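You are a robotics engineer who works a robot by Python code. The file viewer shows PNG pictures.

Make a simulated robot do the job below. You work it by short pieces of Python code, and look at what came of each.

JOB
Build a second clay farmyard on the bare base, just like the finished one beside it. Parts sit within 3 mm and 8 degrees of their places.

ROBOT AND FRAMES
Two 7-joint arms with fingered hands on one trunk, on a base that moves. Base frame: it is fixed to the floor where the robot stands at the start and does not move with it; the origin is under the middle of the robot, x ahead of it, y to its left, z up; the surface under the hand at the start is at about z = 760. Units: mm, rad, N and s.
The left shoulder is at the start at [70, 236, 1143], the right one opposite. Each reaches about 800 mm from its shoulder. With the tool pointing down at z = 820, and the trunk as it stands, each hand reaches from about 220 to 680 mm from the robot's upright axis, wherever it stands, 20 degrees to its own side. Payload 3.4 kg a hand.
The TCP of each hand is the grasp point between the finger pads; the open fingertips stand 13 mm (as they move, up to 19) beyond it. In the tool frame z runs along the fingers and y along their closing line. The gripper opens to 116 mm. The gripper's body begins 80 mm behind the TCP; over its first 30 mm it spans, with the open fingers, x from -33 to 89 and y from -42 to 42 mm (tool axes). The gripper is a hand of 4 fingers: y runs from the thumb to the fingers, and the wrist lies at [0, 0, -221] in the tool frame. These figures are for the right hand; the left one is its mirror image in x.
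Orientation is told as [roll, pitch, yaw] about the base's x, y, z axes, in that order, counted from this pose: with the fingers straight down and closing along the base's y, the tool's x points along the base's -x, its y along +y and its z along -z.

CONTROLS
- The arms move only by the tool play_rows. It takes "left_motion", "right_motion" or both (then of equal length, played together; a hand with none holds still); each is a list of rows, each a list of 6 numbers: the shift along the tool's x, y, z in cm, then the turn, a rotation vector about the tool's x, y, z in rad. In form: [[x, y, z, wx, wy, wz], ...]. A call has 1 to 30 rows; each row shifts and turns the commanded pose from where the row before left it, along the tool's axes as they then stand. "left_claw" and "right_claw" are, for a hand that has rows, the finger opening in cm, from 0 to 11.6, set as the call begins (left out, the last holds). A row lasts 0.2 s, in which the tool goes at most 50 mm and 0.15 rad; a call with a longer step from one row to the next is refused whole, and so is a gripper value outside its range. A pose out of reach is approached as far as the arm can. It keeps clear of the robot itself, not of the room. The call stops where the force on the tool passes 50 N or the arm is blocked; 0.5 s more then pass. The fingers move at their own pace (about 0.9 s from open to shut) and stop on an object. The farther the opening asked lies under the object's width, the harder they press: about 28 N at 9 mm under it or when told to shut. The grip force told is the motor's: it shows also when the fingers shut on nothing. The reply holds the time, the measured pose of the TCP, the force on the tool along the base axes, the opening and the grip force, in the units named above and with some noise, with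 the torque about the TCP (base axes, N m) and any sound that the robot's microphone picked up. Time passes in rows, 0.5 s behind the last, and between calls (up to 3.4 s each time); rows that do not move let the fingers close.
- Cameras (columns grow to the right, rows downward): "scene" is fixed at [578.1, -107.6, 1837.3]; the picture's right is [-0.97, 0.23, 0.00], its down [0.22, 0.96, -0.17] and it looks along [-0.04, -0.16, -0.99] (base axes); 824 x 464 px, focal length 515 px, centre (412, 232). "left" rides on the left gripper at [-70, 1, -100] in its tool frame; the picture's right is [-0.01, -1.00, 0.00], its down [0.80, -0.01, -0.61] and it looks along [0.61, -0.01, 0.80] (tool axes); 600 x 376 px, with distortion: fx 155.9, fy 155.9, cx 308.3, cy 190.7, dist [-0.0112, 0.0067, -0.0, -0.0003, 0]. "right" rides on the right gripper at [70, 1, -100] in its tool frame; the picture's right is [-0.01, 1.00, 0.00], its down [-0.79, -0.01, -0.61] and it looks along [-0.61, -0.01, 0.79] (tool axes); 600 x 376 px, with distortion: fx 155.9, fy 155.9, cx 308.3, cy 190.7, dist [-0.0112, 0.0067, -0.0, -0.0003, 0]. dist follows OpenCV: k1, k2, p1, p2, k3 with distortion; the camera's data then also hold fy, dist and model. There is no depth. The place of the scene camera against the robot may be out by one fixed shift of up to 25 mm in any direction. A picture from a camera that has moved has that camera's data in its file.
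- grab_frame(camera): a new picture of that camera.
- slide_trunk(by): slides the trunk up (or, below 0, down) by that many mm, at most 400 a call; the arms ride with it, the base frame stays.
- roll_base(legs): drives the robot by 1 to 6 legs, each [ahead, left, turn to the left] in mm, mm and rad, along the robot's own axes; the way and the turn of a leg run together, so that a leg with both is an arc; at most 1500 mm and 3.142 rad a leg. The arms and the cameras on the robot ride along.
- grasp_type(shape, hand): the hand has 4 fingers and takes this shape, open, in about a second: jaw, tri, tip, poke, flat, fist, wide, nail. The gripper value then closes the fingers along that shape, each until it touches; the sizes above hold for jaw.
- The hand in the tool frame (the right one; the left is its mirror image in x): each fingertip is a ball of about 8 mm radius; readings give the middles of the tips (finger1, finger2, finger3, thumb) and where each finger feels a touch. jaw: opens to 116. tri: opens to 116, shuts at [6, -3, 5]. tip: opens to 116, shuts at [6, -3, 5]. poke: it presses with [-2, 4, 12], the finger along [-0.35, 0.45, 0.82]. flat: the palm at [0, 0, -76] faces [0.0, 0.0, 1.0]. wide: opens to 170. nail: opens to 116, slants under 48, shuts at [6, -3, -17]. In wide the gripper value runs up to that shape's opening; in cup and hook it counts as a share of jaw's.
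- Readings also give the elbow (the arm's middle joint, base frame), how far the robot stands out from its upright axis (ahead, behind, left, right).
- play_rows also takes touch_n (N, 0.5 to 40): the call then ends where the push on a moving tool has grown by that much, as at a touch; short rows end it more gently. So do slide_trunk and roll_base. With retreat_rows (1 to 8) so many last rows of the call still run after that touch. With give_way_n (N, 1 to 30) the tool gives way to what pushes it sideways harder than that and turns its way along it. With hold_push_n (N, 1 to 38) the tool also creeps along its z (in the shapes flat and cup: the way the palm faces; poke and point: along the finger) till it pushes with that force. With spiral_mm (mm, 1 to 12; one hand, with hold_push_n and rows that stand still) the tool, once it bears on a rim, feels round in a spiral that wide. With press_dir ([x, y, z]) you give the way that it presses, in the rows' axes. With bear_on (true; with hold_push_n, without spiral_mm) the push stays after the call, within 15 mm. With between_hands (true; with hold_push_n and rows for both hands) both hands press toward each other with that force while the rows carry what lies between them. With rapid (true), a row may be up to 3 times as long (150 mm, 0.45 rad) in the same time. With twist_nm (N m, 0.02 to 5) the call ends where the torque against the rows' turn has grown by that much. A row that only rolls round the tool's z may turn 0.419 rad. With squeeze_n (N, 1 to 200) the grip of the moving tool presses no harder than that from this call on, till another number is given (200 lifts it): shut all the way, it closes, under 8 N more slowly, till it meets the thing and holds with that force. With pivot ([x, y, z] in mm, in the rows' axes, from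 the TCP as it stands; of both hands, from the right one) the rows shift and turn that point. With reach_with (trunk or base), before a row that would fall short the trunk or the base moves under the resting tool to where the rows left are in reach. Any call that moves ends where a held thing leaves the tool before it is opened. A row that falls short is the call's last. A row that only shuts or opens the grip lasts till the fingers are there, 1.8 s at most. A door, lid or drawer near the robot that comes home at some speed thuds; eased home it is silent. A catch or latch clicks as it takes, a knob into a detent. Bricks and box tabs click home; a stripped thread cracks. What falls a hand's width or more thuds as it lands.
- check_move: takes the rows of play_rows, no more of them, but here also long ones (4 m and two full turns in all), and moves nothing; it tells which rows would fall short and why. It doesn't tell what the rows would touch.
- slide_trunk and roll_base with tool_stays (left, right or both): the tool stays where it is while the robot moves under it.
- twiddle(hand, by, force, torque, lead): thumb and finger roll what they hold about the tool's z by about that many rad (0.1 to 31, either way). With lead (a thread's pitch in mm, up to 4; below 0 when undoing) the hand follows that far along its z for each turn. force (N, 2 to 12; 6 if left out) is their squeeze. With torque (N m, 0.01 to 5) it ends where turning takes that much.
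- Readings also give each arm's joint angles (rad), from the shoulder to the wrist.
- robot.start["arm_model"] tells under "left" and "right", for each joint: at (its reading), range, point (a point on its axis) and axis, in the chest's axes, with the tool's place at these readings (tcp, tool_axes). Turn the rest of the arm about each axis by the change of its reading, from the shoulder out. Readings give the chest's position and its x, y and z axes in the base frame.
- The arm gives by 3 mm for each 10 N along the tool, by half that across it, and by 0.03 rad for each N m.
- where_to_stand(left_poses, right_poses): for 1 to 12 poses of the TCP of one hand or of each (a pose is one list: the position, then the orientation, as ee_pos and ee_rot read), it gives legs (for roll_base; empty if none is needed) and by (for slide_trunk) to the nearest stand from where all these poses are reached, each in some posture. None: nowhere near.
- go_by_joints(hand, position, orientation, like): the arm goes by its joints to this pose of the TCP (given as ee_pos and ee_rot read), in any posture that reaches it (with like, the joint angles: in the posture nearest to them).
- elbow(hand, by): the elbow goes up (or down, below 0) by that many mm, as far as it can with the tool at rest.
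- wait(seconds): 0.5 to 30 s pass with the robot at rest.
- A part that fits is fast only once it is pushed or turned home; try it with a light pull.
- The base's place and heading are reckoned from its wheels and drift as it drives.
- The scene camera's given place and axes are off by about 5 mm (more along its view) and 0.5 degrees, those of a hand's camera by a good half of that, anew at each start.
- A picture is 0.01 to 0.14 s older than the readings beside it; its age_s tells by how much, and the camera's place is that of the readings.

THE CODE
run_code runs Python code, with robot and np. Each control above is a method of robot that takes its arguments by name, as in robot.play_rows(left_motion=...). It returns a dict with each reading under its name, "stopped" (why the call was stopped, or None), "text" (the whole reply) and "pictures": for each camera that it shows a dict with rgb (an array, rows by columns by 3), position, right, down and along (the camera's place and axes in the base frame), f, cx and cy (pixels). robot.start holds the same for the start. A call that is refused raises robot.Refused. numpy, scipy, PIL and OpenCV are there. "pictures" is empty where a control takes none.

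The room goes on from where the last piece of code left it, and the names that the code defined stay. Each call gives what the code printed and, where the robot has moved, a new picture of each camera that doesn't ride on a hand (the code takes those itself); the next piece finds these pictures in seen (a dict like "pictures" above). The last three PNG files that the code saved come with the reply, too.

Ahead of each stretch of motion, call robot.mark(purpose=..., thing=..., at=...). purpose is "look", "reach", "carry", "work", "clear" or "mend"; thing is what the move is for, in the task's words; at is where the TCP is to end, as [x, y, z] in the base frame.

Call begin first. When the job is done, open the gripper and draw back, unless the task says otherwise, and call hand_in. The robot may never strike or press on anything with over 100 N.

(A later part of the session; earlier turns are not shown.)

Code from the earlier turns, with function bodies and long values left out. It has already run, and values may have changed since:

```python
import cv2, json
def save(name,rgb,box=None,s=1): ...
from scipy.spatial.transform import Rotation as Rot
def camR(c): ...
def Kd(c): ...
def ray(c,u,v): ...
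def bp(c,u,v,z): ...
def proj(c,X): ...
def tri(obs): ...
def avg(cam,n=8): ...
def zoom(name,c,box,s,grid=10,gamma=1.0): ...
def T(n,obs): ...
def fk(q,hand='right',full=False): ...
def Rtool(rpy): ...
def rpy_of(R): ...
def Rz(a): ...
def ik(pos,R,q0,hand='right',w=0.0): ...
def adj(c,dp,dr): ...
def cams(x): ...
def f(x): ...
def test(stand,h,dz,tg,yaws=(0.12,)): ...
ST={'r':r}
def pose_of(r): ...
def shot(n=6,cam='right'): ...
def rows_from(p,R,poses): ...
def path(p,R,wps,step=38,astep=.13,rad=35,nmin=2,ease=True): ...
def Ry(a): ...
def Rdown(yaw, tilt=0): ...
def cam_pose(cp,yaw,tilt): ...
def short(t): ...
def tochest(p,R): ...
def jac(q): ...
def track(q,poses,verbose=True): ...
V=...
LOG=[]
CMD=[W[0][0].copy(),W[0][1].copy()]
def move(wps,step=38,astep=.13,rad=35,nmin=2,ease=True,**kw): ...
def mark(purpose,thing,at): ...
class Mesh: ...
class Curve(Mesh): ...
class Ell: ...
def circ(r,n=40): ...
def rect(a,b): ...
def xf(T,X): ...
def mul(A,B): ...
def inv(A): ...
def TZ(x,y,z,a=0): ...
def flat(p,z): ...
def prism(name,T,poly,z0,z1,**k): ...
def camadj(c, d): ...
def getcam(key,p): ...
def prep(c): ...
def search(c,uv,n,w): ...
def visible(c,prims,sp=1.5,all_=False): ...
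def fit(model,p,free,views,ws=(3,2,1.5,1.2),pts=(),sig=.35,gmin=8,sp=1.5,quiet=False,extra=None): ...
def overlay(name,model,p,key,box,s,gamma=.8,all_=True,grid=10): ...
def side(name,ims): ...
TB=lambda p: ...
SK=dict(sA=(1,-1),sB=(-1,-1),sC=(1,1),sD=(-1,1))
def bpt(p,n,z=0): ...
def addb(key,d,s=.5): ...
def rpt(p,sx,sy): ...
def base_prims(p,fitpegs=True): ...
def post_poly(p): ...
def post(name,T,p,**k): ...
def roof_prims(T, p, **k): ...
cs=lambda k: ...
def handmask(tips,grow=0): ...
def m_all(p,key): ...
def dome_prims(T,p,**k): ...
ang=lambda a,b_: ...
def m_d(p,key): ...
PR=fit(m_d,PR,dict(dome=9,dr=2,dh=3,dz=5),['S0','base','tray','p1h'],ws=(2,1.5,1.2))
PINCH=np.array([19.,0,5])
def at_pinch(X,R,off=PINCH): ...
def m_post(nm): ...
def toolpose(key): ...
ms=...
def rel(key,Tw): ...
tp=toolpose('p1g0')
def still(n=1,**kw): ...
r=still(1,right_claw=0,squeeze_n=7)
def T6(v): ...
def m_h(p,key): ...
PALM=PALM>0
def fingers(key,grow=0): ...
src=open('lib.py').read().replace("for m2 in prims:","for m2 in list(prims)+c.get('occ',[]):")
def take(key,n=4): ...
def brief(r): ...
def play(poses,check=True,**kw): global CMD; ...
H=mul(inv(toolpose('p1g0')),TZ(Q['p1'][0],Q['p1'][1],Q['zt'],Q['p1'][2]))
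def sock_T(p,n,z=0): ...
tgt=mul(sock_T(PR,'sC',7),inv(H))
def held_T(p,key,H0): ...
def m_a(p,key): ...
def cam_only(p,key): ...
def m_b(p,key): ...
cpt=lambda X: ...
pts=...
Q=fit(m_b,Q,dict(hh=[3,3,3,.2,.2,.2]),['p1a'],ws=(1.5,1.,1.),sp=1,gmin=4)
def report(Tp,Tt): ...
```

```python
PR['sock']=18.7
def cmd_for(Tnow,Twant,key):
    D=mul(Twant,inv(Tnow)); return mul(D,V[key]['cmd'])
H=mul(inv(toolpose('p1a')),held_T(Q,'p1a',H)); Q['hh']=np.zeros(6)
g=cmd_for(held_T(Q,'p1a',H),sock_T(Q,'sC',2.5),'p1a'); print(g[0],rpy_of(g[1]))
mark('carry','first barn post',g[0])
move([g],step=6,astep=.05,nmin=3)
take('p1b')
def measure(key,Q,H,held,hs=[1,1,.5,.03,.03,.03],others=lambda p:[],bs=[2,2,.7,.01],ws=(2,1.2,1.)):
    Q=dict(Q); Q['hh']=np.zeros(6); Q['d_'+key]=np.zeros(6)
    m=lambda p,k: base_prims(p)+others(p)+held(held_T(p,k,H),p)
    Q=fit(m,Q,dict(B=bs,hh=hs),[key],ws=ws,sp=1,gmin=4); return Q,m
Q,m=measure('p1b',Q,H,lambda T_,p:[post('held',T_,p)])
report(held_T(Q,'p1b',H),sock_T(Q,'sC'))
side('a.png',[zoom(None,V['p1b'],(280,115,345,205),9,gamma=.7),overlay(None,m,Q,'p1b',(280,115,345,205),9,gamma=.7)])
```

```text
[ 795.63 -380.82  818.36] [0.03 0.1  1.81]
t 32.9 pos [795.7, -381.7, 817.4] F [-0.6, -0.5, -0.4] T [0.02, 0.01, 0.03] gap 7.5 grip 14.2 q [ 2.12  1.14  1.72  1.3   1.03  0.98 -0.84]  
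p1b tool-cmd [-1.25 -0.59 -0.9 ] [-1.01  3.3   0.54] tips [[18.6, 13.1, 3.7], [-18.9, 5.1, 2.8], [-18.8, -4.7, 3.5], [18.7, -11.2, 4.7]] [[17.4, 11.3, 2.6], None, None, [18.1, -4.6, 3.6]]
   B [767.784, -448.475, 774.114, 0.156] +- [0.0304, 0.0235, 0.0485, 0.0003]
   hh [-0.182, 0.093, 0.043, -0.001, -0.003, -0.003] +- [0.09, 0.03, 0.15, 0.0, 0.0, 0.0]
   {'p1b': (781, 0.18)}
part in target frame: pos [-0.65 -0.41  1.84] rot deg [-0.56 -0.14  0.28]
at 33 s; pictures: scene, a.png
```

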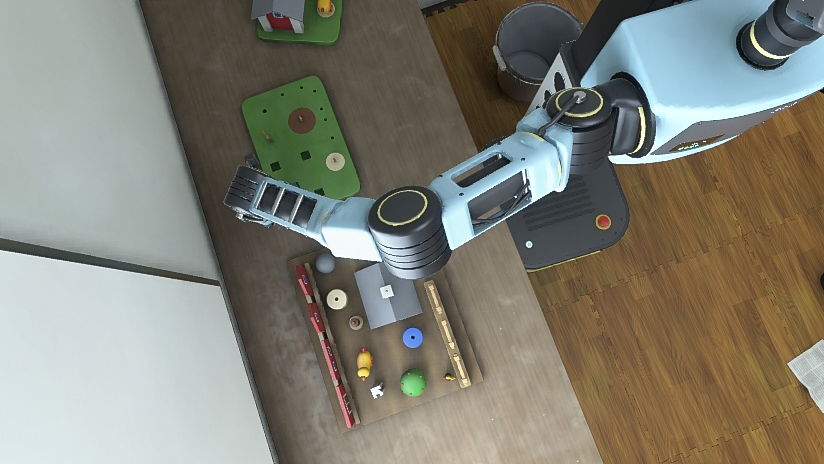

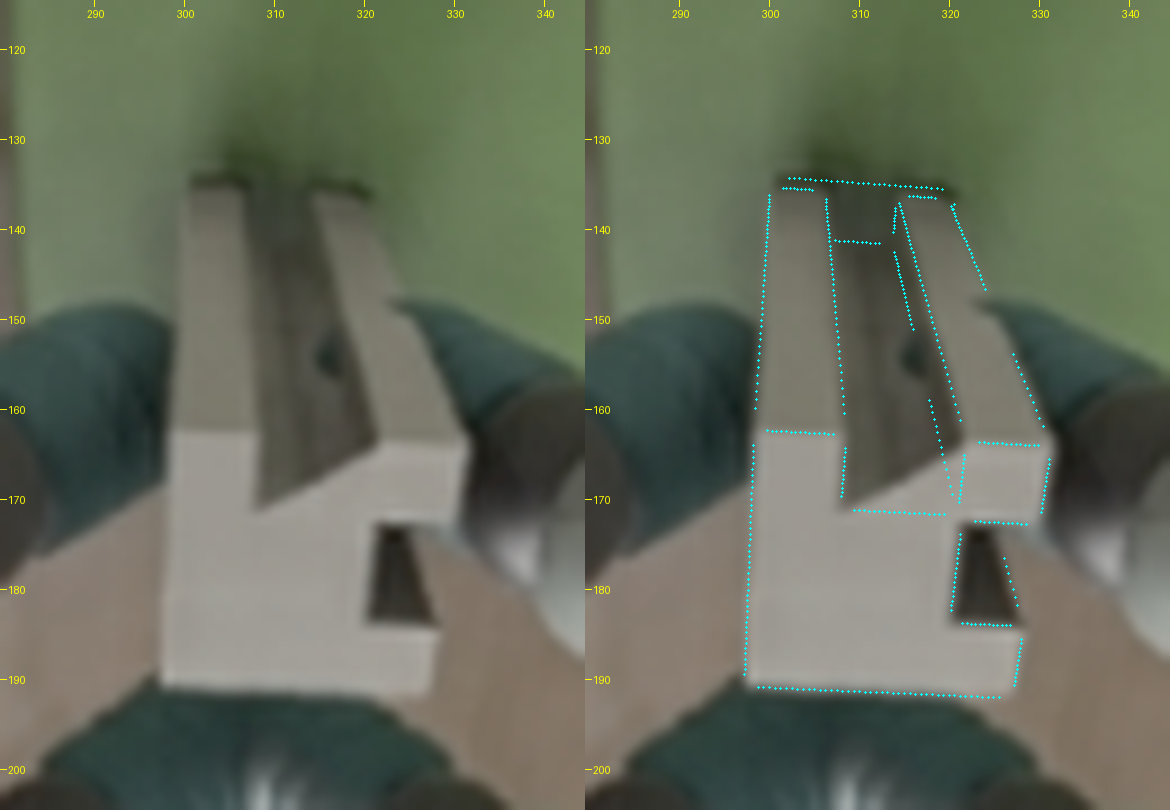

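```python
def insert(key,Tnow,Tgt,z0,z1,dz=2.,touch=5,**kw):
    up=Tgt[1][:,2]; g=cmd_for(Tnow,(Tgt[0]+up*z0,Tgt[1]),key); n=int(np.ceil((z0-z1)/dz))
    poses=[g,g]+[(g[0]-up*(z0-z1)*(i+1)/n,g[1]) for i in range(n)]
    r=play(poses,touch_n=touch,**kw); return r
r=insert('p1b',held_T(Q,'p1b',H),sock_T(Q,'sC'),1.6,-10); print(r['text'].split('right_ee_pos')[1])
print(CMD[0])
take('p1c')
H=mul(inv(toolpose('p1b')),held_T(Q,'p1b',H))
def held_post_in(T_,p): return [post('held',T_,p)]
Q,m=measure('p1c',Q,H,held_post_in)
report(held_T(Q,'p1c',H),sock_T(Q,'sC'))
side('a.png',[zoom(None,V['p1c'],(280,115,345,205),9,gamma=.7),overlay(None,m,Q,'p1c',(280,115,345,205),9,gamma=.7)])
```

```text
t 35.1 pos [796.2, -379.7, 806.6] F [-0.1, 0.4, -0.9] T [-0.01, 0.05, 0.01] gap 7.5 grip 13.6 q [ 2.1   1.15  1.76  1.29  1.01  0.94 -0.82]  
: [796.2, -379.7, 806.6]
right_ee_rot: [0.03, 0.108, 1.81]
right_ft_force: [-0.1, 0.4, -0.9]
right_torque: [-0.01, 0.05, 0.01]
right_finger_gap: 7.5
right_grip_force: 13.6
right_shape: tip
right_fingertips: [[18.6, 13.1, 3.7], [-18.9, 5.1, 2.8], [-18.8, -4.7, 3.5], [18.7, -11.2, 4.7]]
right_touch: [[18.2, 11.1, 3.0], -, -, [17.8, -4.9, 3.9]]
right_joint angles: [2.103, 1.154, 1.765, 1.293, 1.007, 0.937, -0.819]
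right_elbow: [570.8, -221.6, 1182.2]
right joints allow a turn about the tool's z of: [3.84, -2.443]
trunk travel left (down, up): [-650.0, 290.0]
robot x, y, heading: [86.1, -404.7, 1.647]
stands out: [646.0, 263.0, 363.0, 768.0]
chest position: [87.1, -402.2, 1143.8]
chest axes: [[-0.0754, 0.9971, -0.002], [-0.9971, -0.0754, 0.0018], [0.0017, 0.0022, 1.0]]
[ 794.97 -380.93  806.35]
p1c tool-cmd [ 0.13 -0.22  0.01] [-1.68 -0.58  3.71] tips [[18.6, 13.1, 3.7], [-18.9, 5.1, 2.8], [-18.8, -4.7, 3.5], [18.7, -11.2, 4.7]] [[18.2, 11.1, 3.0], None, None, [17.8, -4.9, 3.9]]
   B [768.636, -448.51, 773.141, 0.154] +- [0.0299, 0.0214, 0.0445, 0.0003]
   hh [0.106, -0.035, 0.012, -0.0, 0.004, 0.0] +- [0.1, 0.03, 0.15, 0.0, 0.0, 0.0]
   {'p1c': (776, 0.2)}
part in target frame: pos [-0.79 -0.05 -8.1 ] rot deg [0.29 0.21 0.23]
at 35 s; pictures: scene, a.png
```

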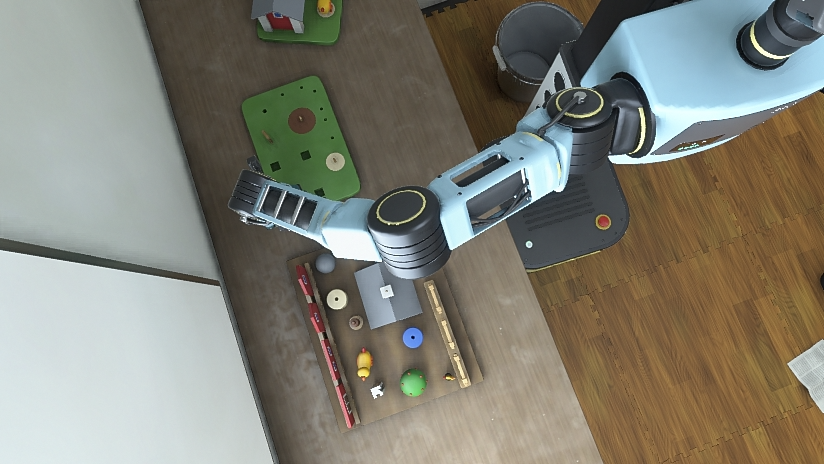

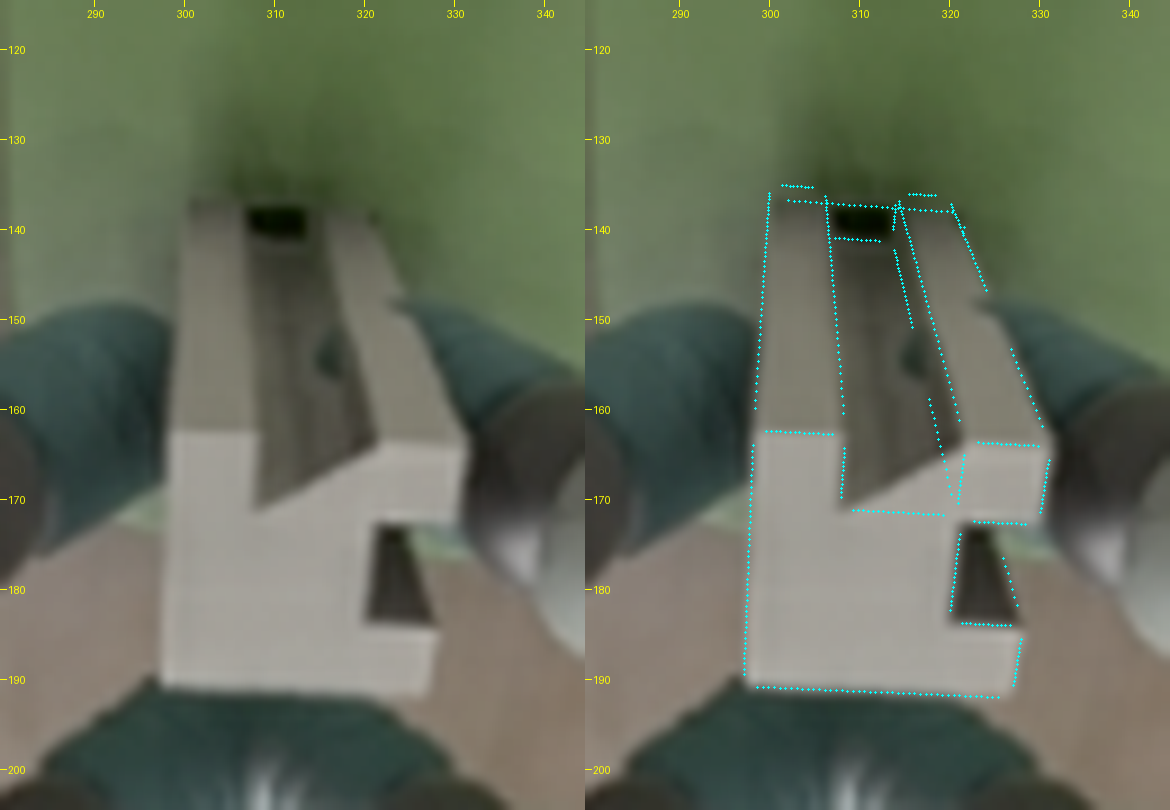

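```python
mark('work','first barn post',CMD[0]-[0,0,3])
def down(d,dz=1.,touch=5,lat=(0,0,0),**kw):
    n=int(np.ceil(abs(d)/dz)); p0=CMD[0].copy(); R_=CMD[1].copy()
    return play([(p0+np.array(lat)*min(1,(i+1)/2)-np.array([0,0,d])*(i+1)/n,R_) for i in range(n)],touch_n=touch,check=False,**kw)
r=down(6,1.,5,lat=sock_T(Q,'sC')[1]@[.5,0,0]); print(r['text'].split('right_ee_pos')[1][:400]); print(r['text'][-300:])
take('p1d')
Q,m=measure('p1d',Q,H,held_post_in)
report(held_T(Q,'p1d',H),sock_T(Q,'sC'))
```

```text
t 36.6 pos [796.3, -382.3, 805.8] F [-0.2, 0.8, 0.1] T [0.0, 0.01, -0.01] gap 7.7 grip 14.0 q [ 2.1   1.16  1.77  1.29  1.    0.93 -0.82] STOPPED stopped in row 5 (right hand): the force on the tool changed by as much as was asked; the commanded pose now lies on the row's line, as far along as the tool got {'stopped in row 5 (right hand)': "the force on the tool changed by as much as was asked; the commanded pose now lies on the row's line, as far along as the tool got"}
: [796.3, -382.3, 805.8]
right_ee_rot: [0.03, 0.108, 1.81]
right_ft_force: [-0.2, 0.8, 0.1]
right_torque: [0.0, 0.01, -0.01]
right_finger_gap: 7.7
right_grip_force: 14.0
right_shape: tip
right_fingertips: [[18.6, 13.1, 3.7], [-18.9, 5.1, 2.8], [-18.8, -4.7, 3.5], [18.7, -11.2, 4.7]]
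right_touch: [[18.8, 10.3, 3.2], -, -, [18.0, -6.7, 3.9]]
right_joint angles: [2.101, 1.157, 1.768, 1.292, 1.005, 0.
, 767.0]
chest position: [87.0, -402.2, 1143.7]
chest axes: [[-0.0754, 0.9971, -0.002], [-0.9972, -0.0754, 0.0017], [0.0015, 0.0022, 1.0]]
stopped in row 5 (right hand): the force on the tool changed by as much as was asked; the commanded pose now lies on the row's line, as far along as the tool got
p1d tool-cmd [ 1.25 -0.21  3.92] [-2.1   1.21  5.11] tips [[18.6, 13.1, 3.7], [-18.9, 5.1, 2.8], [-18.8, -4.7, 3.5], [18.7, -11.2, 4.7]] [[18.8, 10.3, 3.2], None, None, [18.0, -6.7, 3.9]]
   B [769.482, -448.219, 772.519, 0.156] +- [0.0292, 0.0212, 0.043, 0.0003]
   hh [0.15, -0.122, -0.275, -0.002, 0.003, -0.001] +- [0.1, 0.03, 0.15, 0.0, 0.0, 0.0]
   {'p1d': (770, 0.19)}
part in target frame: pos [-0.57  0.31 -9.28] rot deg [ 0.24 -0.01  0.29]
at 37 s; pictures: scene
```

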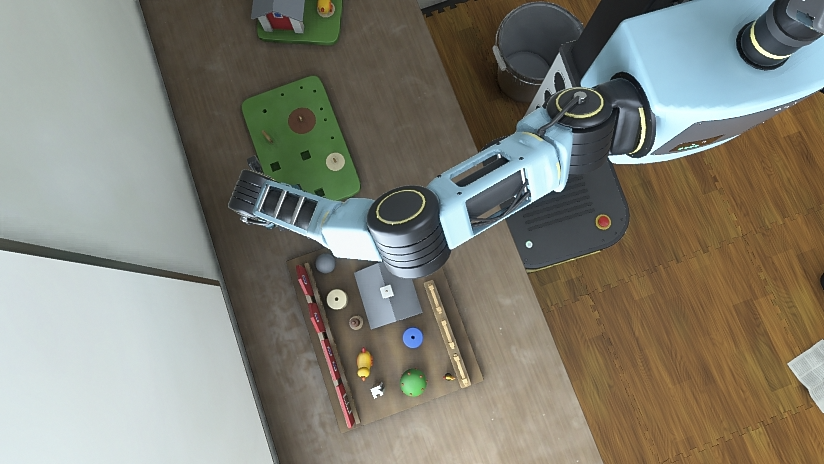

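```python
def resync(key=None):
    global CMD
    t=robot.check_move(right_motion=[[0,0,0,0,0,0]])['text']
    import re
    tp=np.array(json.loads(re.search(r'base frame\): (\[\[.*\]\])',t).group(1)))
    p=(tp-np.array(ST['r']['right_fingertips'])@CMD[1].T).mean(0)
    print('resync',p-CMD[0],'reading-new',np.array(ST['r']['right_ee_pos'])-p); return p
p=resync(); CMD[0][2]=p[2]
r=still(4,hold_push_n=10); print(r['text'][-300:])
p=resync()
```

```text
resync [ 0.87 -0.05  4.3 ] reading-new [ 0.95 -1.24  1.15]
t 37.6 pos [795.2, -381.2, 805.7] F [0.73, 1.02, 5.3] T [-0.17, -0.02, 0.01] gap 7.9 grip 13.6 q [ 2.1   1.16  1.77  1.29  1.    0.93 -0.82]  
n about the tool's z of: [3.84, -2.443]
trunk travel left (down, up): [-651.0, 289.0]
robot x, y, heading: [86.2, -404.7, 1.647]
stands out: [646.0, 263.0, 364.0, 766.0]
chest position: [85.8, -401.9, 1144.9]
chest axes: [[-0.0755, 0.9971, -0.0023], [-0.9971, -0.0755, 0.0006], [0.0004, 0.0024, 1.0]]
resync [ 0.57 -0.83 -2.82] reading-new [0.15 0.64 3.87]
at 38 s; pictures: scene
```

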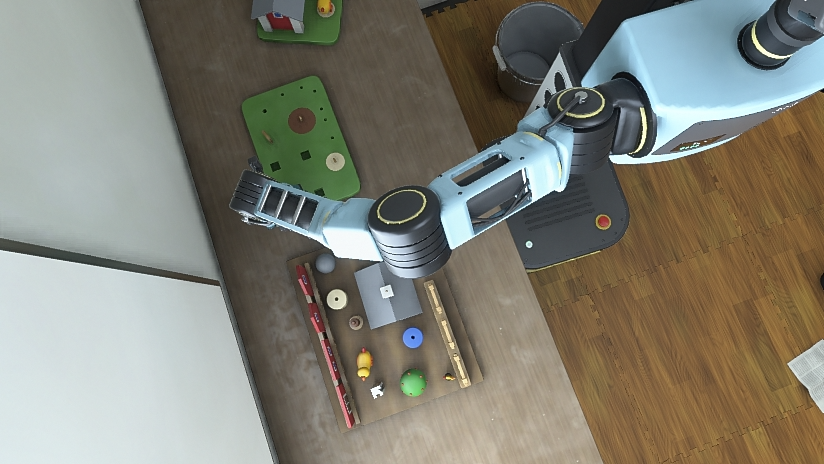

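```python
CMD[0]=p.copy()
take('p1e'); Q,m=measure('p1e',Q,H,held_post_in); report(held_T(Q,'p1e',H),sock_T(Q,'sC'))
p0=CMD[0].copy()
r=play([(p0+[0,0,z],CMD[1]) for z in (2,4,6,6,6,6)],check=False)
take('p1f'); Q,m=measure('p1f',Q,H,held_post_in); report(held_T(Q,'p1f',H),sock_T(Q,'sC'))
```

```text
p1e tool-cmd [-1.35  0.16  2.12] [-6.35 -3.47  5.62] tips [[18.7, 11.9, 4.4], [-18.9, 5.1, 2.8], [-18.8, -4.7, 3.5], [18.7, -11.2, 4.7]] [[17.5, 10.3, 1.8], None, None, [17.9, -5.8, 3.7]]
   B [768.41, -448.666, 772.964, 0.154] +- [0.0289, 0.0206, 0.0426, 0.0003]
   hh [-0.053, -0.388, -0.529, 0.004, 0.006, -0.001] +- [0.1, 0.03, 0.15, 0.0, 0.0, 0.0]
   {'p1e': (794, 0.19)}
part in target frame: pos [-0.19  0.18 -9.75] rot deg [0.71 0.57 0.48]
t 38.9 pos [796.3, -381.2, 807.2] F [0.56, 0.3, -0.31] T [0.0, -0.04, 0.01] gap 7.9 grip 13.9 q [ 2.11  1.15  1.76  1.3   1.01  0.94 -0.82]  
p1f tool-cmd [-1.25  0.99 -1.35] [-1.53  0.07  4.23] tips [[19.3, 12.5, 4.0], [-18.9, 5.1, 2.8], [-18.8, -4.7, 3.5], [19.1, -10.9, 3.0]] [[17.6, 9.6, 3.0], None, None, [17.4, -5.9, 3.6]]
   B [768.322, -448.085, 772.959, 0.155] +- [0.0287, 0.0214, 0.0438, 0.0003]
   hh [-0.043, -0.131, 0.009, -0.003, 0.012, -0.001] +- [0.1, 0.03, 0.15, 0.0, 0.0, 0.0]
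   {'p1f': (795, 0.21)}
part in target frame: pos [ 0.2   0.09 -7.82] rot deg [0.75 0.04 0.31]
at 39 s; pictures: scene
```

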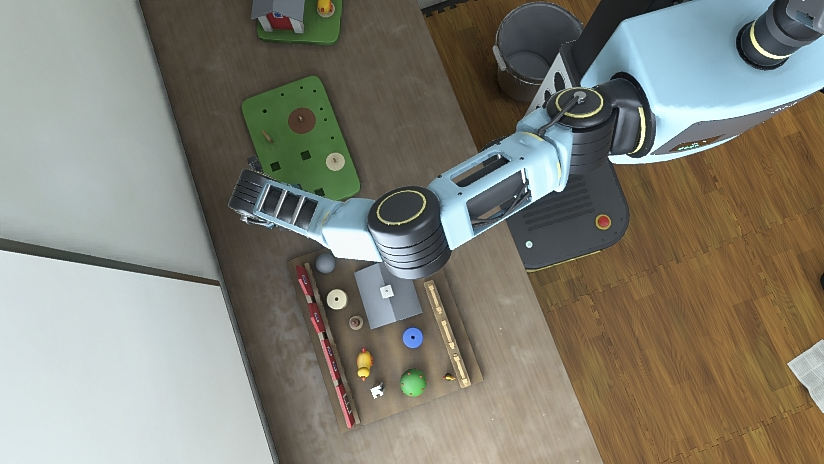

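```python
PR['B']=np.array([768.5,-448.4,773.3,.155])
def sync():
    global CMD
    import re
    t=robot.check_move(right_motion=[[0,0,0,0,0,0]])['text']
    tp=np.array(json.loads(re.search(r'base frame\): (\[\[.*\]\])',t).group(1)))
    p=(tp-np.array(ST['r']['right_fingertips'])@CMD[1].T).mean(0); print('   sync',p-CMD[0]); CMD[0]=p
down(2.5,1.25,3)
if ST['r']['stopped']: sync()
g=at_pinch([PR['p2'][0],PR['p2'][1],810],Rdown(PR['p2'][2]-np.pi))
mark('clear','first barn post',CMD[0]+[0,0,50])
still(1,right_claw=3.4)
mark('reach','second barn post',g[0])
move([(CMD[0]+[0,0,62],Rdown(1.76)),(g[0]+[0,0,58],g[1]),g],rad=24,step=32)
take('p2g0')
Q=fit(m_post('p2'),PR,dict(p2=[2,2,.05],zt=2),['p2g0'],ws=(2,1.2,1.))
tp=toolpose('p2g0'); print('post in tool',xf(inv(tp),[Q['p2'][0],Q['p2'][1],810]))
overlay('a.png',m_post('p2'),Q,'p2g0',(200,60,420,260),4)
```

```text
t 39.7 pos [794.3, -382.8, 804.9] F [0.8, 0.8, 0.2] T [-0.01, 0.0, 0.01] gap 8.0 grip 13.9 q [ 2.1   1.15  1.76  1.3   1.01  0.93 -0.83]  
t 41.0 pos [793.9, -382.9, 804.7] F [0.25, 0.09, 0.26] T [-0.04, 0.03, 0.02] gap 34.3 grip 0.1 q [ 2.1   1.15  1.77  1.3   1.01  0.93 -0.82]  
t 44.9 pos [645.5, -280.0, 814.9] F [0.5, 0.3, 0.2] T [-0.03, -0.02, -0.05] gap 33.7 grip 0.0 q [2.02 0.6  1.9  2.06 1.48 0.88 0.41]  
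p2g0 tool-cmd [-1.46 -3.05 -0.36] [-3.69 -1.46  4.77] tips [[17.8, 25.0, 4.9], [-19.1, 25.0, 3.7], [-19.0, -25.6, 4.0], [18.9, -24.4, 4.9]] None
   p2 [630.184, -282.582, 3.387] +- [0.12, 0.04, 0.0]
   zt 770.19 +- 0.18
   {'p2g0': (251, 0.3)}
post in tool [15.47  1.88  4.63]
at 45 s; pictures: scene, a.png
```

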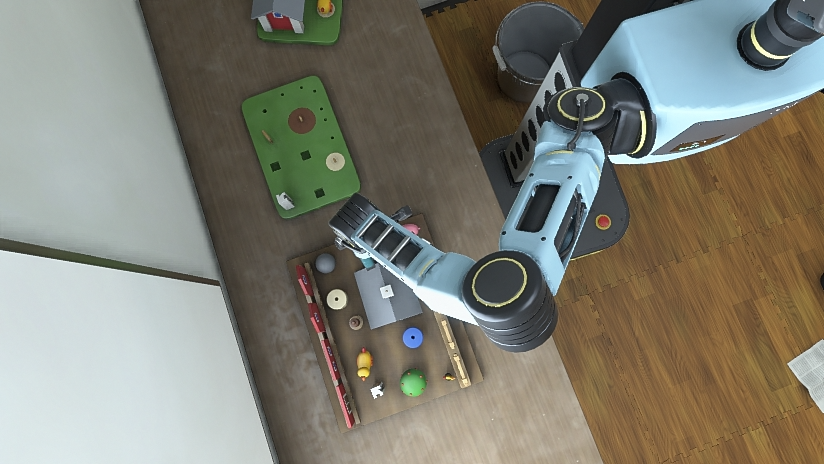

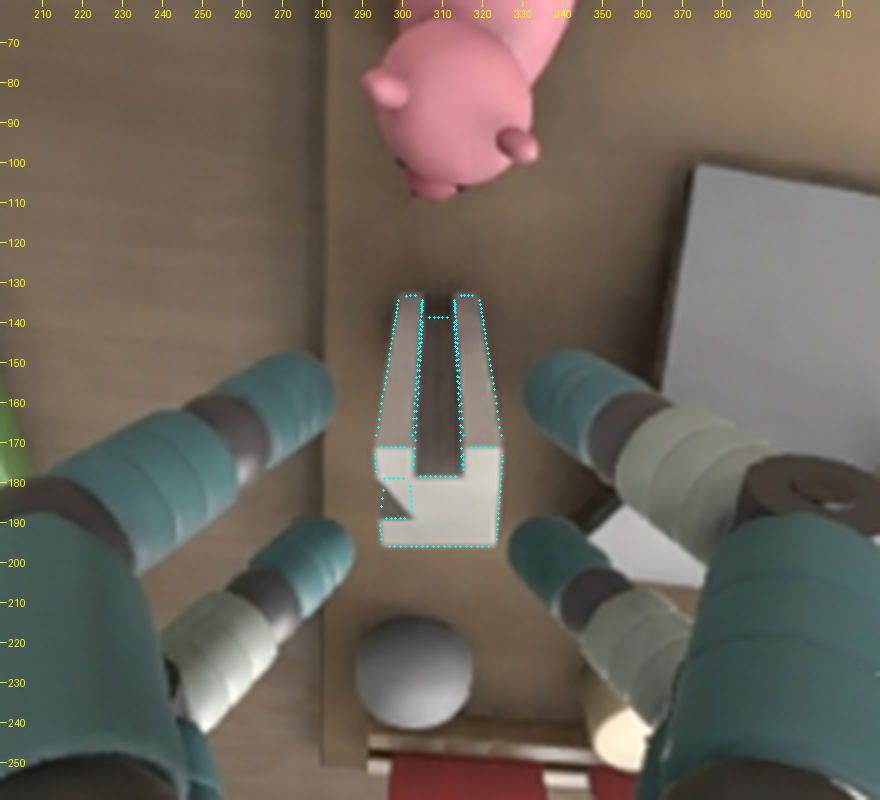

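```python
def Tpost(Q,nm): return TZ(Q[nm][0],Q[nm][1],Q['zt'],Q[nm][2])
def grasp_cmd(key,X,R,off=PINCH):
    "command that puts the tool point off at X (as seen from picture key), with the tool turned as R"
    return cmd_for(toolpose(key),(np.array(X)-R@off,R),key)
g=grasp_cmd('p2g0',[Q['p2'][0],Q['p2'][1],Q['zt']+40],Rdown(Q['p2'][2]-np.pi),np.array([19,.4,5.]))
move([g],nmin=2,ease=False)
still(1,right_claw=0,squeeze_n=8)
take('p2g1')
H=mul(inv(toolpose('p2g1')),Tpost(Q,'p2')); Q['hh']=np.zeros(6)
mh=lambda p,k:[post('held',held_T(p,k,H),p)]
Q=fit(mh,Q,dict(hh=[2,2,.6,.05,.05,.05]),['p2g1'],ws=(3,1.5,1.),sp=1)
H=mul(inv(toolpose('p2g1')),held_T(Q,'p2g1',H)); Q['hh']=np.zeros(6); print(H[0],np.degrees(Rot.from_matrix(H[1]@np.diag([1,-1,-1])).as_rotvec()))
overlay('a.png',mh,Q,'p2g1',(260,110,360,220),6)
sync()
```

```text
t 45.9 pos [647.8, -276.6, 815.0] F [-0.3, -0.7, -0.1] T [-0.02, 0.0, 0.01] gap 33.7 grip 0.0 q [2.02 0.6  1.9  2.04 1.47 0.89 0.43]  
t 47.3 pos [647.8, -276.5, 814.9] F [-0.05, 0.03, 0.03] T [0.01, -0.01, 0.0] gap 14.9 grip 0.1 q [2.02 0.6  1.9  2.04 1.47 0.89 0.43]  
p2g1 tool-cmd [-1.56 -0.75 -1.27] [-2.34 -2.5  -0.21] tips [[19.2, 14.6, 3.6], [-19.0, 8.4, 4.3], [-18.8, -11.6, 4.1], [19.5, -18.4, 4.1]] None
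   hh [0.477, 0.614, 1.213, -0.018, -0.018, -0.058] +- [0.08, 0.03, 0.15, 0.0, 0.0, 0.0]
   {'p2g1': (311, 0.18)}
[19.22 -0.68 45.32] [-0.97 -0.94 -3.63]
   sync [-0.13  0.54 -0.28]
at 47 s; pictures: scene, a.png
```

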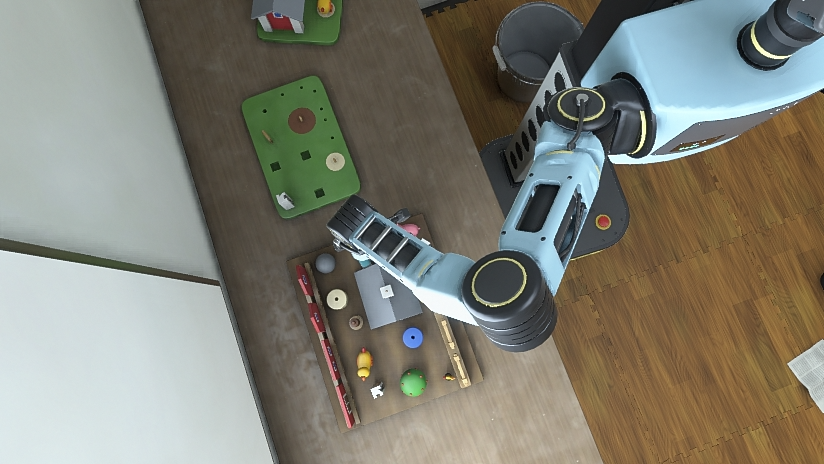

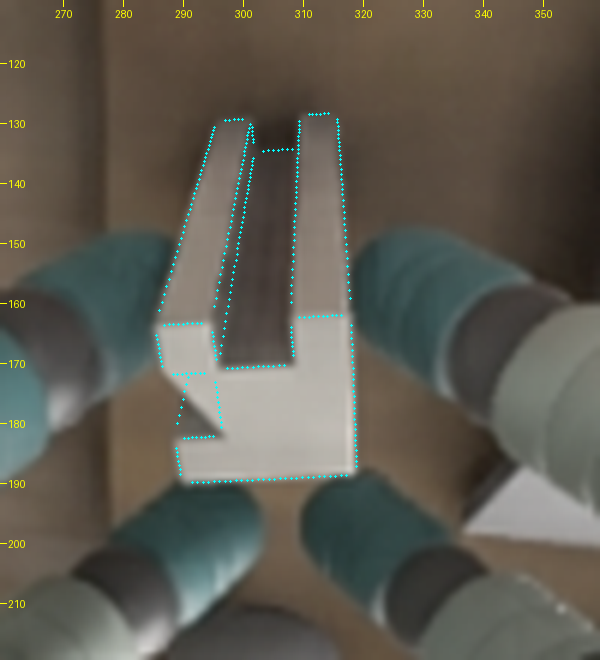

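```python
still(2,right_claw=0,squeeze_n=8)
take('p2g2')
Q=fit(mh,Q,dict(hh=[2,2,.6,.05,.05,.05]),['p2g2'],ws=(3,1.5,1.),sp=1)
H=mul(inv(toolpose('p2g2')),held_T(Q,'p2g2',H)); Q['hh']=np.zeros(6); print(H[0],np.degrees(Rot.from_matrix(H[1]@np.diag([1,-1,-1])).as_rotvec()))
overlay('a.png',mh,Q,'p2g2',(260,110,360,220),6)
```

```text
t 48.4 pos [647.9, -276.5, 814.9] F [0.26, 0.07, 0.21] T [0.0, -0.04, 0.01] gap 9.4 grip 2.3 q [2.02 0.6  1.9  2.04 1.47 0.89 0.43]  
p2g2 tool-cmd [-1.34 -1.28 -1.  ] [-2.34 -2.39 -0.07] tips [[19.5, 14.5, 5.1], [-19.0, 5.1, 5.3], [-18.8, -7.4, 5.0], [18.2, -15.9, 6.1]] [[18.3, 7.7, 5.4], None, None, [19.2, -9.4, 4.7]]
   hh [-0.949, 0.183, 0.286, 0.02, 0.034, 0.047] +- [0.08, 0.03, 0.15, 0.0, 0.0, 0.0]
   {'p2g2': (370, 0.21)}
[19.68 -1.27 45.55] [ 0.15  1.01 -0.92]
at 48 s; pictures: scene, a.png
```

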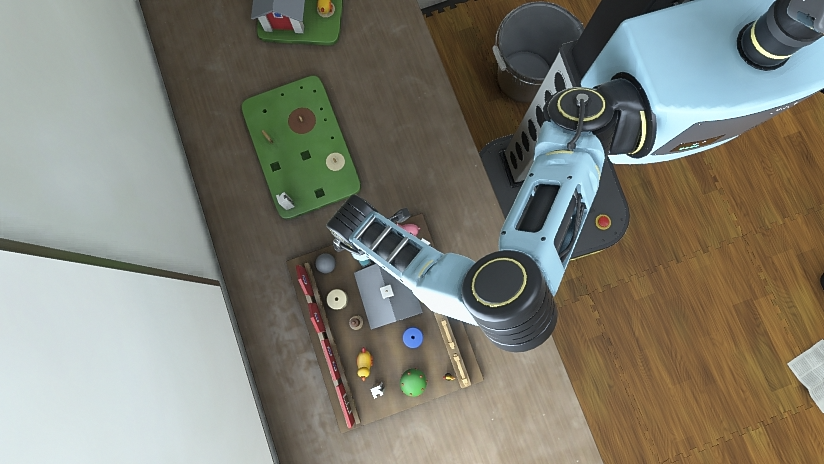

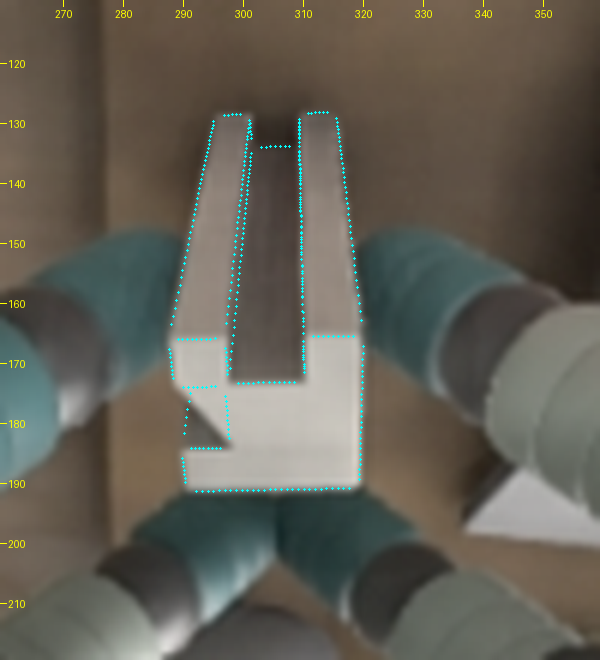

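```python
placed={'sC':1}
def others(p): return [post('pl'+n,sock_T(p,n,-9.7),p,fit=False) for n in placed]
def carry_post(n,thing,hover=5,lift=42,via=[],**kw):
    tgt=mul(sock_T(PR,n,hover),inv(H)); mark('carry',thing,tgt[0])
    move([(CMD[0]+[0,0,lift],CMD[1])]+via+[(np.r_[tgt[0][:2],max(tgt[0][2]+30,CMD[0][2]+lift)],tgt[1]),tgt],rad=22,step=30,**kw)
def see_post(key,n,hs=[2,2,.7,.06,.06,.06],ws=(3,2,1.2,1.),show=True):
    global Q,H,m
    take(key)
    Q=dict(PR); Q['hh']=np.zeros(6)
    Q=fit(lambda p,k:base_prims(p)+others(p)+[post('held',held_T(p,k,H),p,fit=False)],Q,dict(B=[3,3,2,.02]),[key],ws=(3,1.5,1.),sp=1,quiet=True)
    Q,m=measure(key,Q,H,held_post_in,hs=hs,others=others,ws=ws)
    H=mul(inv(toolpose(key)),held_T(Q,key,H)); Q['hh']=np.zeros(6)
    D=report(held_T(Q,key,H),sock_T(Q,n))
    if show: side('a.png',[zoom(None,V[key],(275,110,345,205),7,gamma=.7),overlay(None,m,Q,key,(275,110,345,205),7,gamma=.7)])
    return D
carry_post('sD','second barn post')
D=see_post('p2a','sD')
```

```text
t 51.9 pos [723.2, -392.6, 825.6] F [-0.1, 0.1, -0.7] T [-0.01, -0.01, -0.03] gap 9.5 grip 7.9 q [ 2.21  1.02  1.6   1.69  1.27  0.97 -1.11]  
p2a tool-cmd [-1.67 -0.38  0.74] [-6.64 -4.2   1.37] tips [[19.5, 13.9, 3.7], [-19.4, 4.4, 3.8], [-19.5, -6.5, 3.9], [19.8, -15.5, 3.2]] [[18.2, 8.1, 4.0], None, None, [19.0, -10.1, 3.9]]
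   B [768.644, -447.907, 774.088, 0.155] +- [0.02, 0.0193, 0.0475, 0.0003]
   hh [-0.266, -0.011, -0.27, 0.021, 0.007, 0.009] +- [0.09, 0.03, 0.16, 0.0, 0.0, 0.0]
   {'p2a': (780, 0.24)}
part in target frame: pos [ 0.96 -0.9   5.4 ] rot deg [ 1.36 -0.85 -0.47]
at 52 s; pictures: scene, a.png
```

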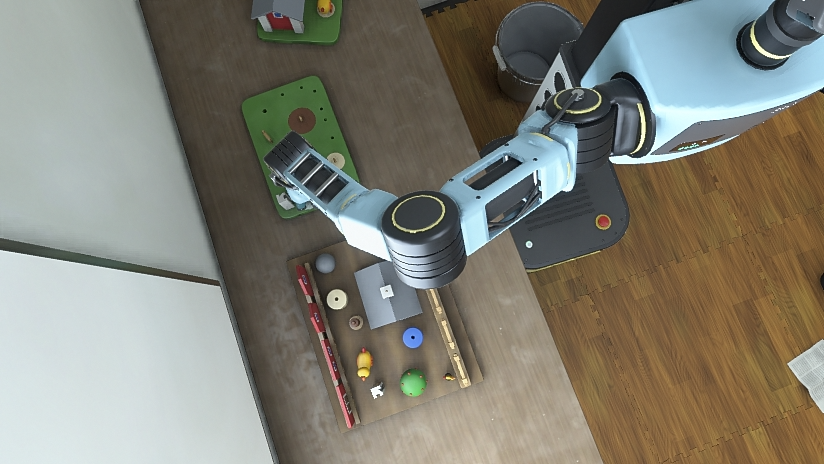

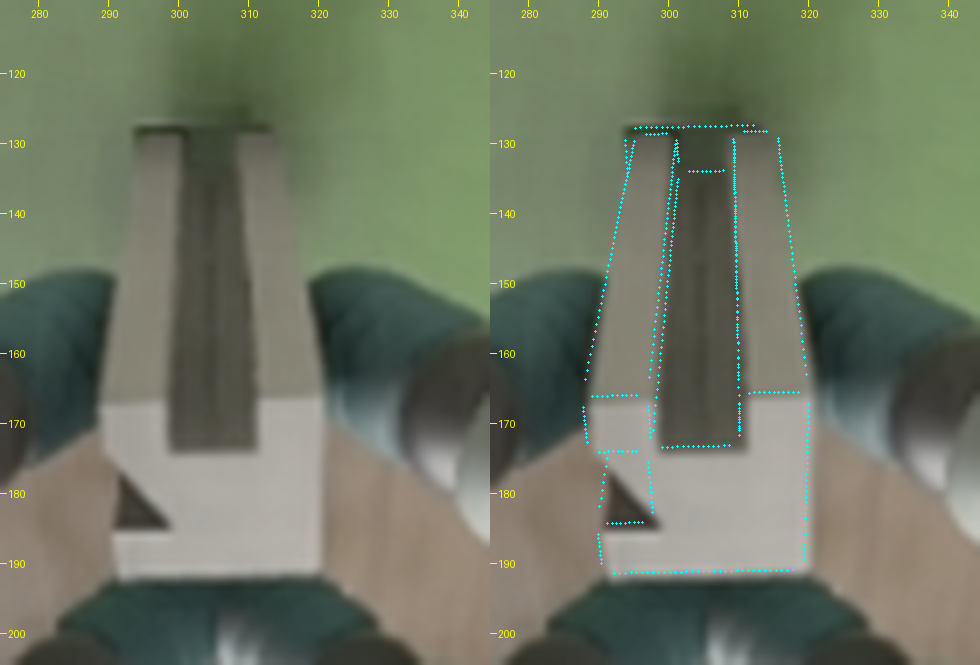

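```python
def see_post(key,n,hs=[2,2,.7,.06,.06,.06],ws=(3,2,1.2,1.),show=True):
    global Q,H
    take(key)
    Q=dict(PR); Q['hh']=np.zeros(6)
    Q=fit(lambda p,k:base_prims(p)+others(p)+[post('held',held_T(p,k,H),p,fit=False)],Q,dict(B=[3,3,2,.02]),[key],ws=(3,1.5,1.),sp=1,quiet=True)
    Q,m=measure(key,Q,H,held_post_in,hs=hs,others=others,ws=ws)
    if show: side('a.png',[zoom(None,V[key],(275,110,345,205),6,gamma=.7),overlay(None,m,Q,key,(275,110,345,205),6,gamma=.7)])
    H=mul(inv(toolpose(key)),held_T(Q,key,H)); Q['hh']=np.zeros(6)
    return report(held_T(Q,key,H),sock_T(Q,n))
r=insert('p2a',held_T(Q,'p2a',H),sock_T(Q,'sD'),3,-15,touch=4)
if r['stopped']: sync()
D=see_post('p2b','sD',ws=(2,1.2,1))
```

```text
t 54.7 pos [726.1, -391.7, 809.7] F [-0.8, -0.7, 0.6] T [-0.03, -0.01, 0.0] gap 9.8 grip 8.0 q [ 2.21  1.07  1.64  1.63  1.25  0.97 -1.08] STOPPED stopped in row 11 (right hand): the force on the tool changed by as much as was asked; the commanded pose now lies on the row's line, as far along as the tool got {'stopped in row 11 (right hand)': "the force on the tool changed by as much as was asked; the commanded pose now lies on the row's line, as far along as the tool got"}
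   sync [-0.17 -0.72  5.79]
p2b tool-cmd [-0.49 -0.17 -0.14] [-6.02 -4.71 -0.23] tips [[19.1, 12.8, 4.4], [-19.4, 4.4, 3.8], [-19.5, -6.5, 3.9], [19.8, -15.5, 3.2]] [[19.2, 8.5, 4.8], None, None, [18.7, -9.9, 4.0]]
   B [768.785, -448.461, 773.415, 0.155] +- [0.0213, 0.0172, 0.0482, 0.0002]
   hh [-0.07, 0.045, -0.453, -0.008, 0.01, 0.004] +- [0.09, 0.03, 0.16, 0.0, 0.0, 0.0]
   {'p2b': (781, 0.26)}
part in target frame: pos [ 0.42  0.44 -9.02] rot deg [-0.44 -0.55 -0.25]
at 55 s; pictures: scene, a.png
```

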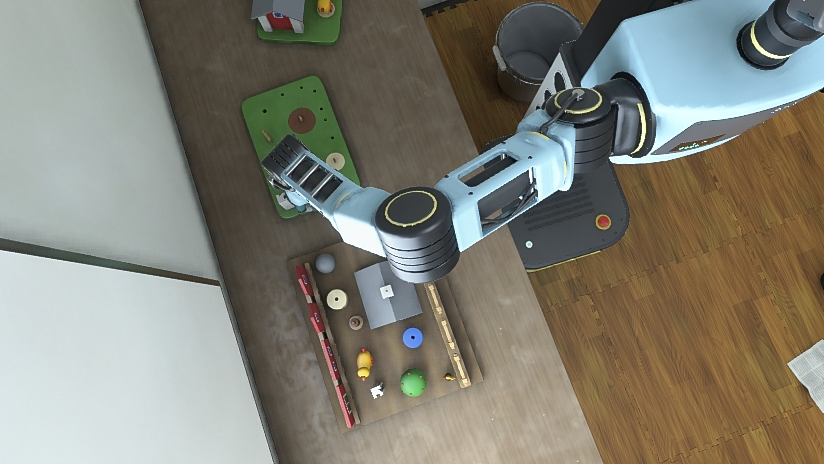

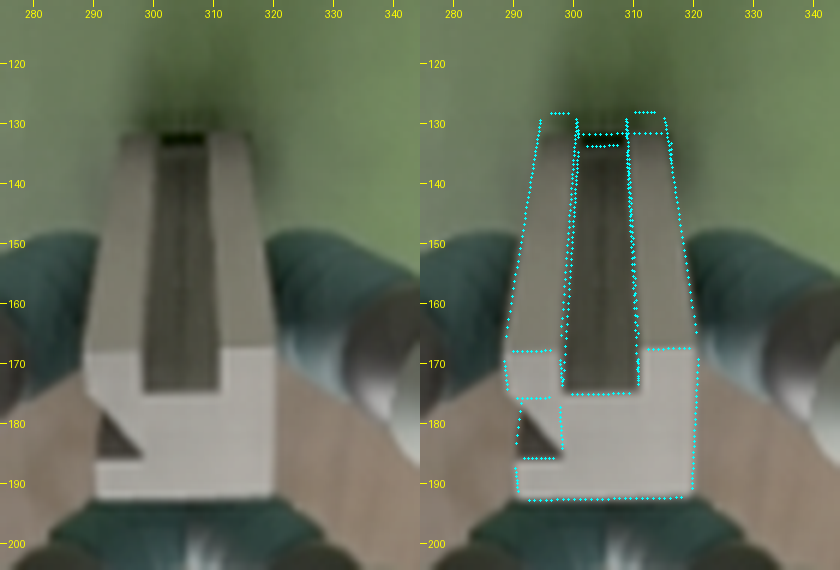

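```python
placed['sD']=1
def leave(wps,claw,nstill=2,**kw):
    ps=[(CMD[0].copy(),CMD[1].copy())]*nstill+path(CMD[0],CMD[1],wps,kw.pop('step',32),kw.pop('astep',.13),kw.pop('rad',24))
    return play(ps,right_claw=claw,**kw)
def hover_post(nm,key,turn):
    global Q
    take(key)
    Q=fit(m_post(nm),PR,{nm:[3,3,.1],'zt':1.},[key],ws=(3,2,1.2,1.),sp=1)
    overlay('a.png',m_post(nm),Q,key,(240,80,380,220),5)
g=at_pinch([PR['p3'][0],PR['p3'][1],852],Rdown(PR['p3'][2]))
mark('clear','second barn post',CMD[0]+[0,0,50])
still(1,right_claw=3.4)
mark('reach','third barn post',g[0]-[0,0,42])
move([(CMD[0]+[0,0,62],CMD[1]),(g[0]+[0,0,14],g[1]),g],rad=24,step=32)
hover_post('p3','p3h',0)
```

```text
t 55.9 pos [726.3, -391.6, 809.2] F [-0.25, 0.29, 0.54] T [-0.03, 0.0, 0.03] gap 33.2 grip 0.0 q [ 2.21  1.07  1.64  1.63  1.25  0.97 -1.09]  
t 58.6 pos [553.4, -233.8, 856.3] F [-0.3, -0.5, 1.0] T [0.02, -0.02, -0.01] gap 33.3 grip 0.1 q [ 2.12  0.18  1.93  2.42  1.51  0.87 -0.07]  
p3h tool-cmd [-1.82 -0.87 -1.33] [-6.84 -4.26  3.83] tips [[18.7, 25.5, 3.8], [-18.6, 24.2, 5.2], [-19.1, -25.1, 5.1], [19.1, -25.0, 5.3]] None
   p3 [541.301, -247.841, 0.798] +- [0.11, 0.1, 0.0]
   zt 767.71 +- 0.34
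   {'p3h': (164, 0.2)}
at 59 s; pictures: scene, a.png
```

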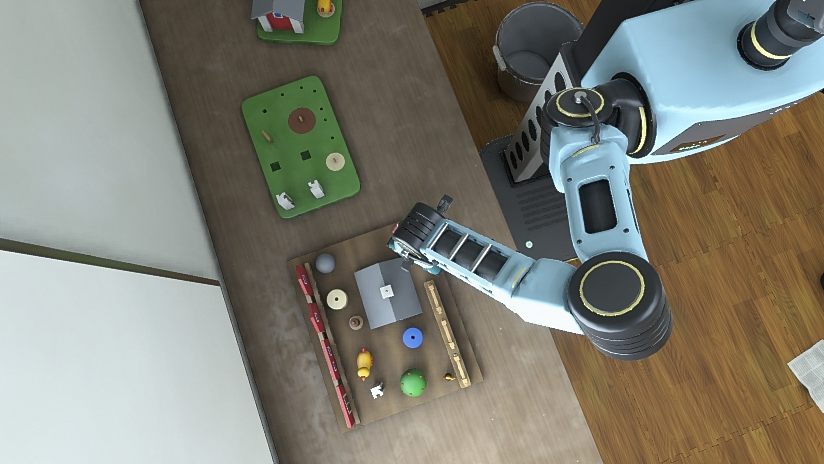

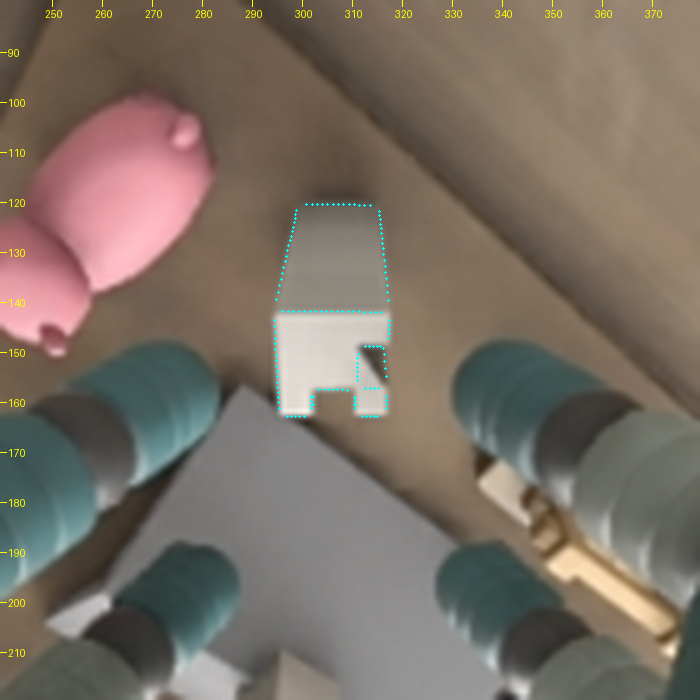

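```python
def grip_post(nm,key,yaw,thing):
    global Q,H
    g=grasp_cmd(key,[Q[nm][0],Q[nm][1],Q['zt']+40],Rdown(yaw),np.array([19,.2,5.])); mark('reach',thing,g[0])
    move([(g[0]+[0,0,26],g[1]),g],step=16,rad=8)
    still(6,right_claw=0,squeeze_n=8)
    k2=nm+'g'; take(k2)
    Tp=Tpost(Q,nm); H=mul(inv((g[0]+toolpose(key)[0]-V[key]['cmd'][0],toolpose(k2)[1])),Tp); Q['hh']=np.zeros(6)
    mh=lambda p,k:[post('held',held_T(p,k,H),p)]
    Q=fit(mh,Q,dict(hh=[2,2,1,.06,.06,.06]),[k2],ws=(4,2.5,1.5,1.),sp=1)
    overlay('b.png',mh,Q,k2,(265,110,355,215),5)
    H=mul(inv(toolpose(k2)),held_T(Q,k2,H)); Q['hh']=np.zeros(6); print(H[0])
grip_post('p3','p3h',Q['p3'][2],'third barn post')
assert ST['r']['right_touch'][0] and ST['r']['right_touch'][3] and fit.res['p3g'].std()<.5
carry_post('sA','third barn post',lift=80)
D=see_post('p3a','sA')
```

```text
t 60.1 pos [558.1, -233.4, 813.9] F [0.0, 0.2, -0.3] T [0.04, 0.03, 0.02] gap 33.3 grip 0.0 q [ 2.06  0.32  2.06  2.35  1.66  0.81 -0.17]  
t 62.5 pos [558.2, -233.3, 813.9] F [0.04, 0.01, 0.03] T [0.02, 0.01, -0.03] gap 6.7 grip 5.3 q [ 2.06  0.32  2.06  2.35  1.66  0.81 -0.17]  
p3g tool-cmd [ 0.52 -1.43 -0.59] [-2.87 -1.17  6.44] tips [[18.7, 16.4, 3.5], [-19.0, 8.0, 4.9], [-19.0, -3.5, 4.1], [19.6, -12.2, 4.9]] [[17.8, 11.5, 4.6], None, None, [17.1, -6.3, 4.2]]
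   hh [0.655, 2.358, -1.11, 0.005, 0.005, 0.059] +- [0.08, 0.03, 0.16, 0.0, 0.0, 0.0]
   {'p3g': (226, 0.19)}
[19.86  2.21 43.87]
t 66.7 pos [809.3, -467.7, 823.0] F [0.3, 0.2, -0.2] T [0.02, 0.01, 0.0] gap 3.9 grip 3.1 q [ 2.38  1.41  1.33  1.08  1.17  1.15 -0.99]  
p3a tool-cmd [-0.26 -0.54 -0.65] [-4.98 -2.83  4.42] tips [[19.2, 14.7, 5.6], [-19.4, 7.9, 5.4], [-19.4, -4.6, 4.9], [19.2, -10.8, 4.2]] [[18.2, 12.5, 2.8], None, None, [18.3, -3.5, 3.8]]
   B [768.792, -449.271, 772.969, 0.156] +- [0.04, 0.02, 0.06, 0.0]
   hh [1.747, 0.707, -0.783, 0.031, 0.006, 0.015] +- [0.09, 0.03, 0.18, 0.0, 0.0, 0.0]
   {'p3a': (868, 0.31)}
part in target frame: pos [-1.78 -0.29  5.52] rot deg [-1.93  0.56 -0.63]
at 67 s; pictures: scene, b.png, a.png
```

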